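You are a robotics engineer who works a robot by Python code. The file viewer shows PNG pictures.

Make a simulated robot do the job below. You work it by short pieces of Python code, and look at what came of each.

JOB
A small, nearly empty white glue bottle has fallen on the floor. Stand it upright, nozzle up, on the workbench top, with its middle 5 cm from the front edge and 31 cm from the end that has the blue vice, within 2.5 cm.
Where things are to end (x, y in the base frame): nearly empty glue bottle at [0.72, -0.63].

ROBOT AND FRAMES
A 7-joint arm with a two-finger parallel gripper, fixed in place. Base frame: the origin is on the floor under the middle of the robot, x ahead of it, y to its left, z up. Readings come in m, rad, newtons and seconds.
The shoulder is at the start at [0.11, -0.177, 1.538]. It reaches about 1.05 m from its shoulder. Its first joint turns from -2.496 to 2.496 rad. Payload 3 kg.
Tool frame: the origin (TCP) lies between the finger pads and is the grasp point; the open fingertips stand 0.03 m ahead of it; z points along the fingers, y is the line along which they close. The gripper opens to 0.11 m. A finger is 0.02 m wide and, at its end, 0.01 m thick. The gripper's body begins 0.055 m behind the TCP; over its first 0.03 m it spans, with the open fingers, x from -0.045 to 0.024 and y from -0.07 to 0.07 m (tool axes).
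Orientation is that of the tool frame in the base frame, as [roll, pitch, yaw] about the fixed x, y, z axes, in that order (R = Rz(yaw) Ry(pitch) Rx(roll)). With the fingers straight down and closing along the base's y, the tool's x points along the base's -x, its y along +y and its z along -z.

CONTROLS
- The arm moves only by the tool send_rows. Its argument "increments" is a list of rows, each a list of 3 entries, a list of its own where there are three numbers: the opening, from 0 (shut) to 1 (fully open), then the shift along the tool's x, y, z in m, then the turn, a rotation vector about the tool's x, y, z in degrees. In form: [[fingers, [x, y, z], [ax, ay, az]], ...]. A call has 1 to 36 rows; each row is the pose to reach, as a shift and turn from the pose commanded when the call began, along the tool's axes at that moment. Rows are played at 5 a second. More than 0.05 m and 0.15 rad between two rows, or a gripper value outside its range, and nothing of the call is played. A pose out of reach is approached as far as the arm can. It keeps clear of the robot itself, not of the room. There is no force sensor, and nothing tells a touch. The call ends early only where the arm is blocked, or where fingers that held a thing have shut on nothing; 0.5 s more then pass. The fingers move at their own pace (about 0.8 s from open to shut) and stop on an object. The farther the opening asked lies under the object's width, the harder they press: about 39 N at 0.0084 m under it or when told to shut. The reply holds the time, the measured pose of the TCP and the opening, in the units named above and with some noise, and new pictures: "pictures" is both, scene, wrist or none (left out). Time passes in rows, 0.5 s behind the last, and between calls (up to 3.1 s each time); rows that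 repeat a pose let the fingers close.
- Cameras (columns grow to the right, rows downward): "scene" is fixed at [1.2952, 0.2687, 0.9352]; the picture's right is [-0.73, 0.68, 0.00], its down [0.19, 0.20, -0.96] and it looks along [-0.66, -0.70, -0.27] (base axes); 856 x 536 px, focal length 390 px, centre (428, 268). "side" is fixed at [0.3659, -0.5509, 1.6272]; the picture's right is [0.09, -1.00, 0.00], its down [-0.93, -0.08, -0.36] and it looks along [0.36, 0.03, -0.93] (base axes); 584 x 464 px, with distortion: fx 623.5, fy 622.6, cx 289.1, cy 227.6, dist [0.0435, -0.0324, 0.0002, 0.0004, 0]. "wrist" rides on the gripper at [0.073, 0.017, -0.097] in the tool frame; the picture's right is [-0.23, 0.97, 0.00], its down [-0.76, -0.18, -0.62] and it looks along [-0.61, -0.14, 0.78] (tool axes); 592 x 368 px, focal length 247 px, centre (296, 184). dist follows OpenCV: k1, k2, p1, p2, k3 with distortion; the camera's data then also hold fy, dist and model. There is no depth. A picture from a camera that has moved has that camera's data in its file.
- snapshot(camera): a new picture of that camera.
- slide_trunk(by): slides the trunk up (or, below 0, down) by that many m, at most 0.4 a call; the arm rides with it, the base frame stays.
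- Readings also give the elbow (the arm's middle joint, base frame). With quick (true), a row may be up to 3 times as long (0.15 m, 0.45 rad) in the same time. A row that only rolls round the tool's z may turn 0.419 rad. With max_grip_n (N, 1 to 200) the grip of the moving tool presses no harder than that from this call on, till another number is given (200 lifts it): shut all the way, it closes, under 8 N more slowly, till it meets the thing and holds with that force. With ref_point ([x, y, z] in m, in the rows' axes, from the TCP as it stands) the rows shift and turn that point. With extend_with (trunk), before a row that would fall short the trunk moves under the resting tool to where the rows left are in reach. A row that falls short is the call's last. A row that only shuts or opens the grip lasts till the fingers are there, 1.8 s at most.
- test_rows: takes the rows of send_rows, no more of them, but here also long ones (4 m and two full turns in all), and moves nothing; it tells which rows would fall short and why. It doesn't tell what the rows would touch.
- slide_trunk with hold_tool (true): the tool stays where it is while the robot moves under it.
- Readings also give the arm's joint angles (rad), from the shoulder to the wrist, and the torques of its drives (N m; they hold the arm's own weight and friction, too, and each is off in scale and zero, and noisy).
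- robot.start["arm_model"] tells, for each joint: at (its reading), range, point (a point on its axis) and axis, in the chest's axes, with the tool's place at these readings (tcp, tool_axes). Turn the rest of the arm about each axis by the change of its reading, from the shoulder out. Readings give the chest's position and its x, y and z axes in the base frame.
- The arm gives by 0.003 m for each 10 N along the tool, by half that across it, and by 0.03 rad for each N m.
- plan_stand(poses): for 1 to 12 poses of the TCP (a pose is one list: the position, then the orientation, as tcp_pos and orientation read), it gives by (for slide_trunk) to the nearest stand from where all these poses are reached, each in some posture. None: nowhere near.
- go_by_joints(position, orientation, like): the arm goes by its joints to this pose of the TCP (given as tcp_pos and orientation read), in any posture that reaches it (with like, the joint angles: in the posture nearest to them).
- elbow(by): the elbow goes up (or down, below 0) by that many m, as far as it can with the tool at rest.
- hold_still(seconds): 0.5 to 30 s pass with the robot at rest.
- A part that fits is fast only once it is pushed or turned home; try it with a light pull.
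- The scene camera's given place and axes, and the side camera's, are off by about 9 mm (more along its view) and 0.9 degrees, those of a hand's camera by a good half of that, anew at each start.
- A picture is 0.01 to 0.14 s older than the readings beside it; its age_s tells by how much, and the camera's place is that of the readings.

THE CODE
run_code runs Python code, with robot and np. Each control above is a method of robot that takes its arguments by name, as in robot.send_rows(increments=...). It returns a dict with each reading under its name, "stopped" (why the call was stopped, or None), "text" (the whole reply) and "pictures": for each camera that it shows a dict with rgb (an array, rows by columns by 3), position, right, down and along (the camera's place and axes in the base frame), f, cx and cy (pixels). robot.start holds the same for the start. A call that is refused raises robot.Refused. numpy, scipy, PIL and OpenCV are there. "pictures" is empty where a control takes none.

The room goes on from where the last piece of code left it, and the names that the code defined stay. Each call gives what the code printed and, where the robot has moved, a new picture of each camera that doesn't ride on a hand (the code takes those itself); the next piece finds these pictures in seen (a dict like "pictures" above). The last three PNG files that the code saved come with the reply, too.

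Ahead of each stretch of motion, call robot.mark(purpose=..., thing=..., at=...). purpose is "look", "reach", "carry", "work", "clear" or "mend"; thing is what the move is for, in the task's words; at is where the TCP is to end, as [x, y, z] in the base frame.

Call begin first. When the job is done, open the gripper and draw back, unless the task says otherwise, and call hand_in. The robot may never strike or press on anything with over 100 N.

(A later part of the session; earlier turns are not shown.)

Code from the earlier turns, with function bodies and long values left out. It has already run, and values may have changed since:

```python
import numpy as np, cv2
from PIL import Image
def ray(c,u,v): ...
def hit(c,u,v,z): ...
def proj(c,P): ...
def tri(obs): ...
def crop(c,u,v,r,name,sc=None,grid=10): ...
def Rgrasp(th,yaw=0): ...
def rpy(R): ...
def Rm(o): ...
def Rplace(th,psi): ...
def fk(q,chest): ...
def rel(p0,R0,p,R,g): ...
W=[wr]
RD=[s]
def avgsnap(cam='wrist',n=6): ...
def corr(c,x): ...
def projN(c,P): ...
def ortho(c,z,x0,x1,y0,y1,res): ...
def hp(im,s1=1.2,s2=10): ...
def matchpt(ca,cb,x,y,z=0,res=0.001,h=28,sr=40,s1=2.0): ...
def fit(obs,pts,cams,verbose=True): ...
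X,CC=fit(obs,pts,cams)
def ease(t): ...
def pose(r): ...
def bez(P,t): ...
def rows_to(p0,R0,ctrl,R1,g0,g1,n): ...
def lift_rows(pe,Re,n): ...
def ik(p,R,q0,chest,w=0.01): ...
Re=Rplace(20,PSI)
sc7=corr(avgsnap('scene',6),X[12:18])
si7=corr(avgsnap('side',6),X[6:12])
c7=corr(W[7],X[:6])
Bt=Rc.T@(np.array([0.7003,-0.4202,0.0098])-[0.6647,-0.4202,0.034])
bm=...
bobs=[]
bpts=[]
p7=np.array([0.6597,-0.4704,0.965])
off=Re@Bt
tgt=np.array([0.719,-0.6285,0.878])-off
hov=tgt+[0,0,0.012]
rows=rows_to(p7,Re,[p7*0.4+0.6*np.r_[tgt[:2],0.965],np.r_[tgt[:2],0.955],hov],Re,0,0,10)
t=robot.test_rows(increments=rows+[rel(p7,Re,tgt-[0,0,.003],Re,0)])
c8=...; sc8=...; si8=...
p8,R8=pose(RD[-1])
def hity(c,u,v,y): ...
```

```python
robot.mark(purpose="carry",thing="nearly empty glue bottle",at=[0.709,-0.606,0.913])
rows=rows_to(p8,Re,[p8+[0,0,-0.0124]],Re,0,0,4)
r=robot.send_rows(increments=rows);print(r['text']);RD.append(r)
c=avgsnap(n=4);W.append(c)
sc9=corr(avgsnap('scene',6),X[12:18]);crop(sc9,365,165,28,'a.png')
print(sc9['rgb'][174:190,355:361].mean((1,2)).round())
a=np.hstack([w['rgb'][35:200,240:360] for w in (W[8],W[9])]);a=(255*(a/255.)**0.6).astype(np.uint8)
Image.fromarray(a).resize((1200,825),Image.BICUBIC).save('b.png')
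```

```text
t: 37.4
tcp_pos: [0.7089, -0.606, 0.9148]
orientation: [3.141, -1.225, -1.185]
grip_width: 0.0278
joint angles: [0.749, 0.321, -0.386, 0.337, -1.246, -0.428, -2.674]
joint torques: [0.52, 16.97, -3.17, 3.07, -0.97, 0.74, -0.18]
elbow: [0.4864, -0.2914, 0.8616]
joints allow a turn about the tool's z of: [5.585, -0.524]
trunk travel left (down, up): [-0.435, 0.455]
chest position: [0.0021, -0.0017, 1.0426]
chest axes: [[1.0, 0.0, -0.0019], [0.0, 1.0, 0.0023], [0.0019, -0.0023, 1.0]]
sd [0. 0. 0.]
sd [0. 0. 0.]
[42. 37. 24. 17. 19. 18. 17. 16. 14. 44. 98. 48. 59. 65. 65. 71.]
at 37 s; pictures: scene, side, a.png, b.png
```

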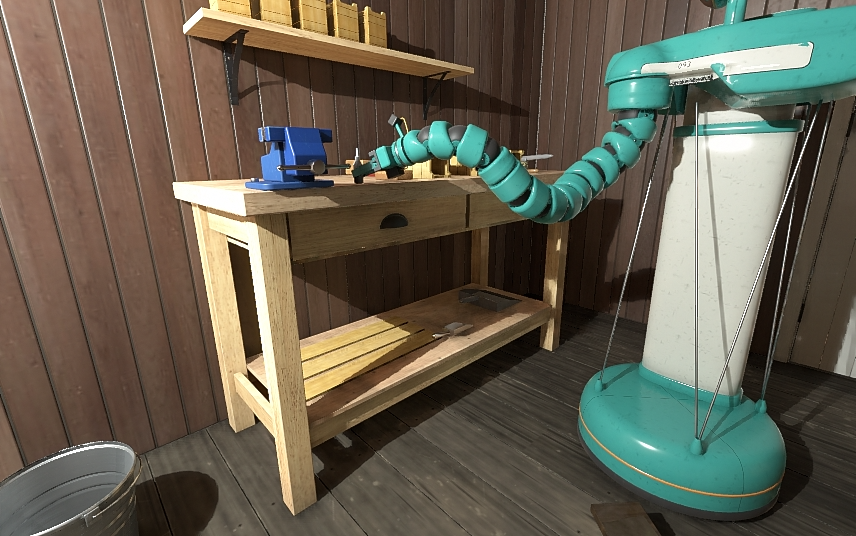

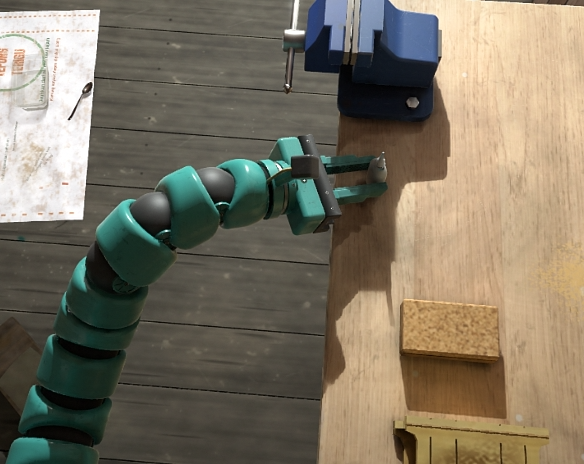

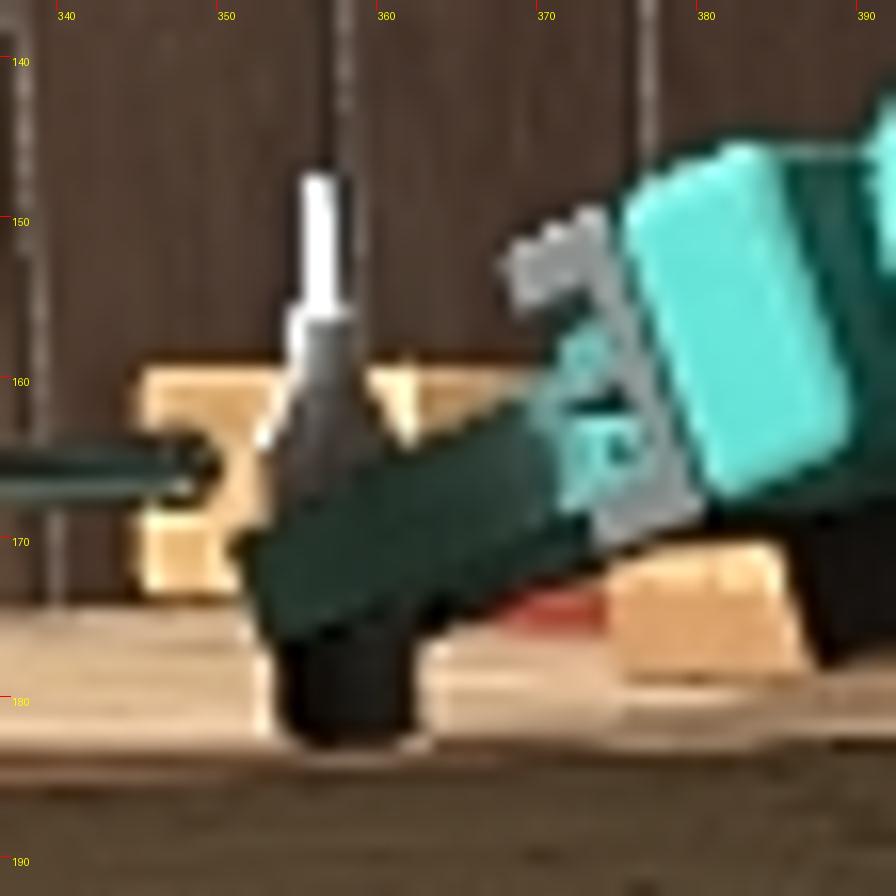

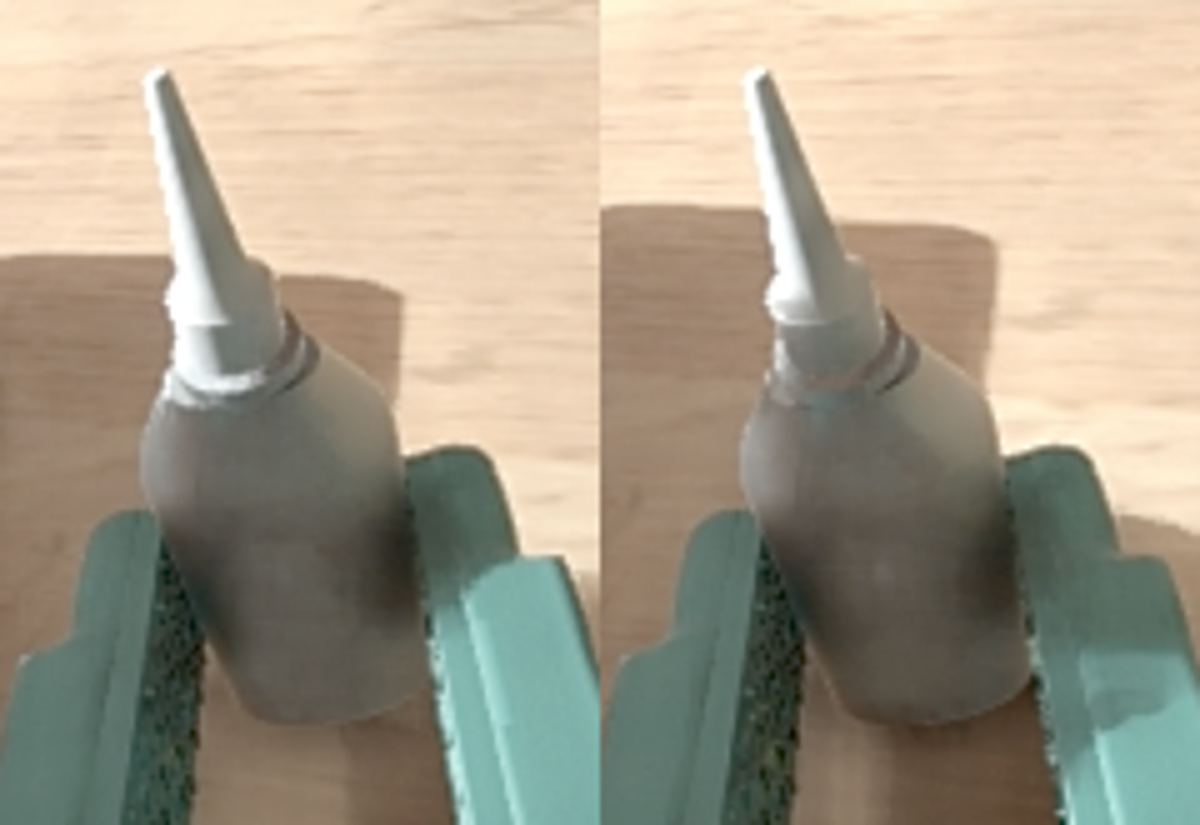

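```python
p9,_=pose(RD[-1]);pb=p9-0.13*Re[:,2]+[0,0,0.03]
back=rows_to(p9,Re,[p9-0.07*Re[:,2],pb],Re,0.5,1.0,8)
rows=[[0.3,[0,0,0],[0,0,0]],[0.5,[0,0,0],[0,0,0]]]+back
t=robot.test_rows(increments=rows);print(t['text'])
if t['text'].startswith('every'):
    robot.mark(purpose="clear",thing="nearly empty glue bottle",at=pb.round(3).tolist())
    r=robot.send_rows(increments=rows);print(r['text']);RD.append(r)
    c=avgsnap(n=4);W.append(c)
    Image.fromarray(c['rgb']).resize((1184,736),Image.LANCZOS).save('w.png')
    scA=corr(avgsnap('scene',4),X[12:18]);siA=corr(avgsnap('side',4),X[6:12]);cA=corr(c,X[:6])
    crop(scA,365,165,28,'a.png');crop(siA,370,170,45,'b.png')
```

```text
every row is in reach
t: 40.4
tcp_pos: [0.664, -0.4919, 0.9883]
orientation: [-3.141, -1.226, -1.187]
grip_width: 0.1087
joint angles: [0.492, 0.316, -0.469, 0.431, -1.571, -0.473, -2.911]
joint torques: [0.7, 15.29, -1.78, 1.41, -0.56, 0.85, -0.09]
elbow: [0.4856, -0.1765, 0.9038]
joints allow a turn about the tool's z of: [5.934, -0.175]
trunk travel left (down, up): [-0.435, 0.455]
chest position: [0.002, -0.0012, 1.0428]
chest axes: [[1.0, -0.0001, -0.0018], [0.0001, 1.0, 0.0017], [0.0018, -0.0017, 1.0]]
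sd [0. 0. 0.]
sd [0. 0. 0.]
sd [0. 0. 0.]
at 40 s; pictures: scene, side, w.png, a.png, b.png
```

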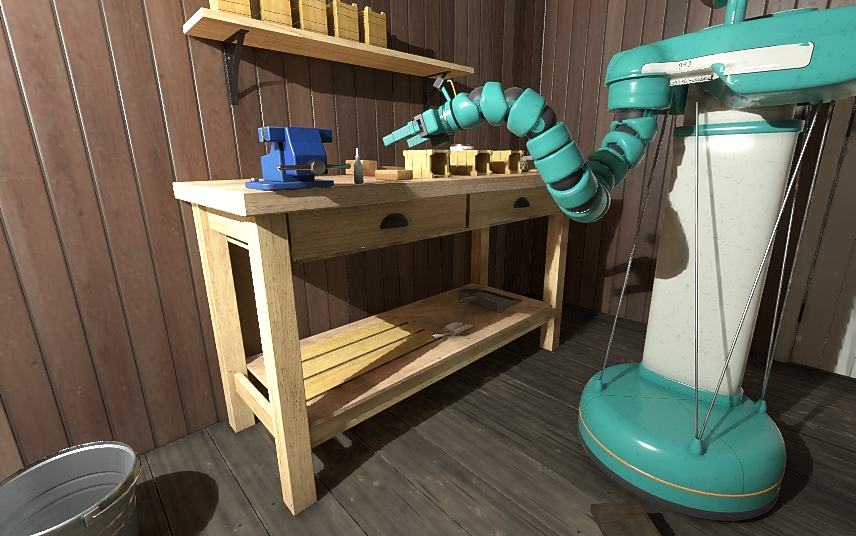

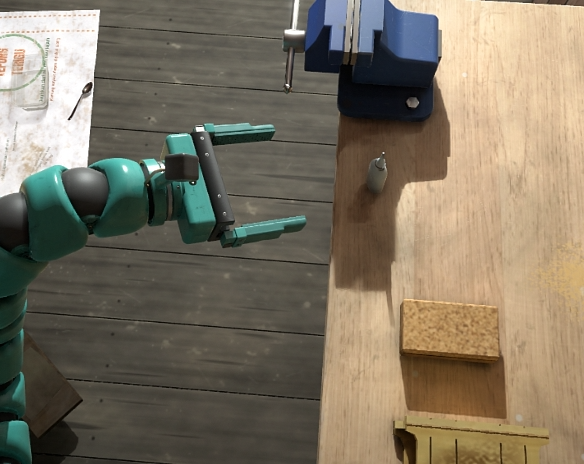

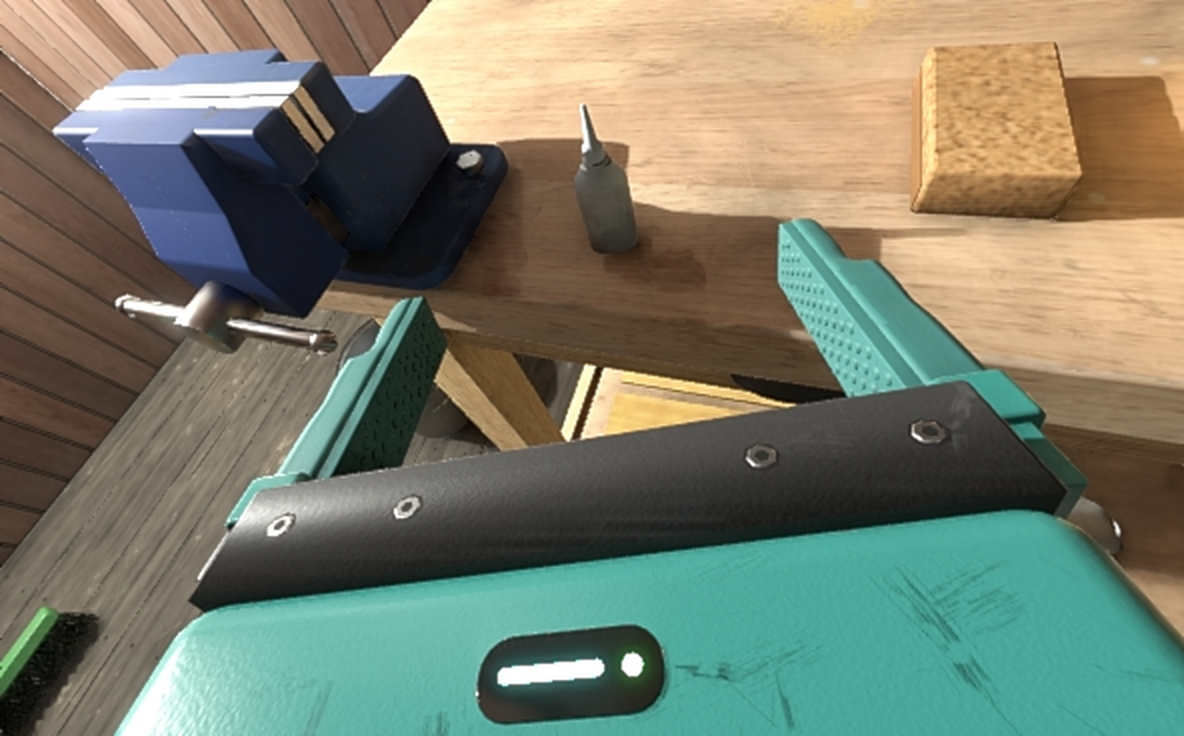

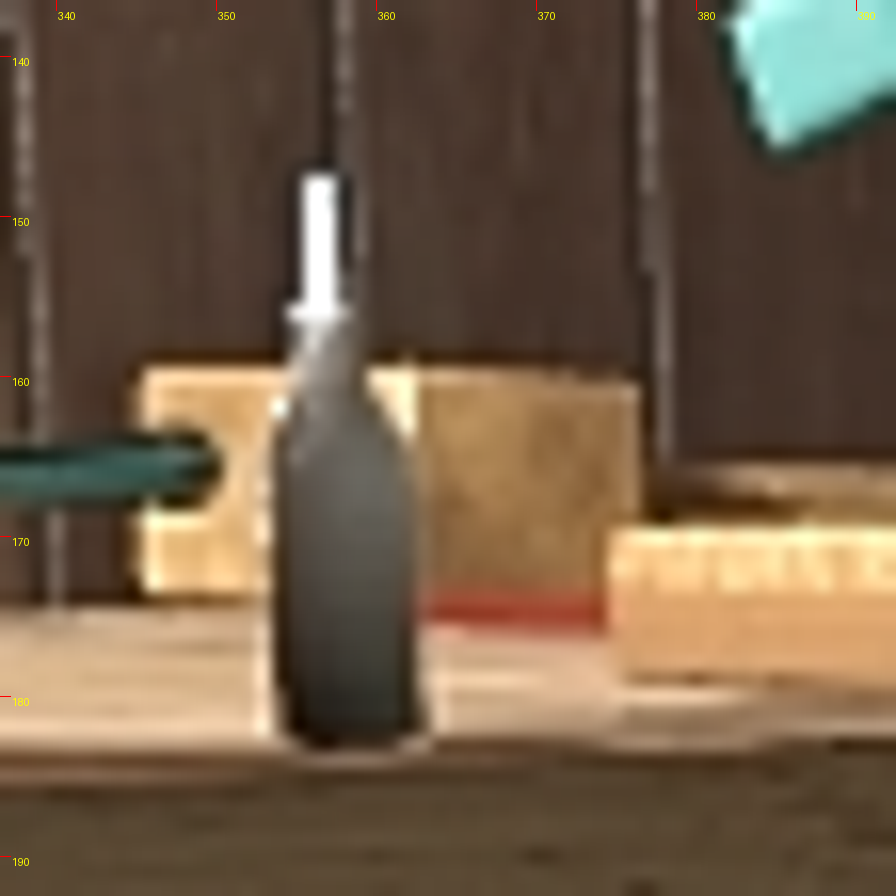

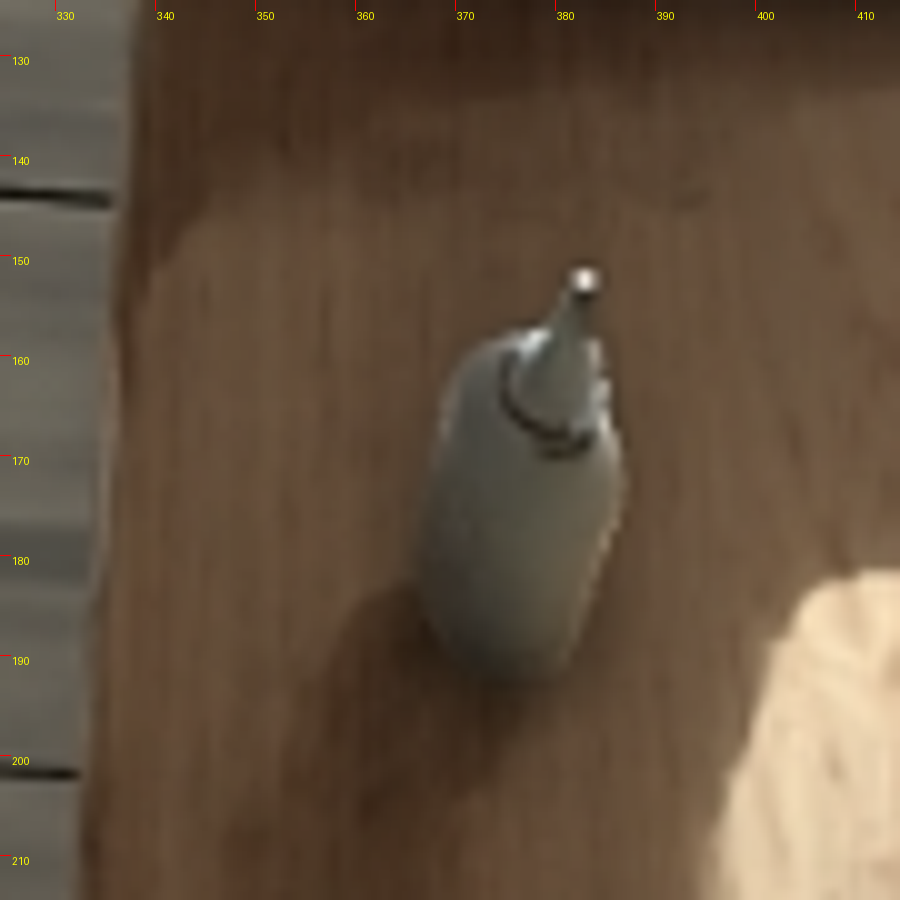

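```python
T,e=tri([(siA,383.5,152.9),(cA,291.5,52.5),(scA,357,148)]);print(T,e)
print('from front',hit(siA,335,180,.878)[1]-T[1],'from vice end',hit(siA,560,5,.878)[0]-T[0])
```

```text
[ 0.7175 -0.6276  0.9705] [0.0019, 0.0011, 0.0018]
from front 0.05033220072613631 from vice end 0.3091346879189092
at 40 s; pictures: none, as the robot has not moved
```

Request:
hand_in()

```text
Handed in.
```

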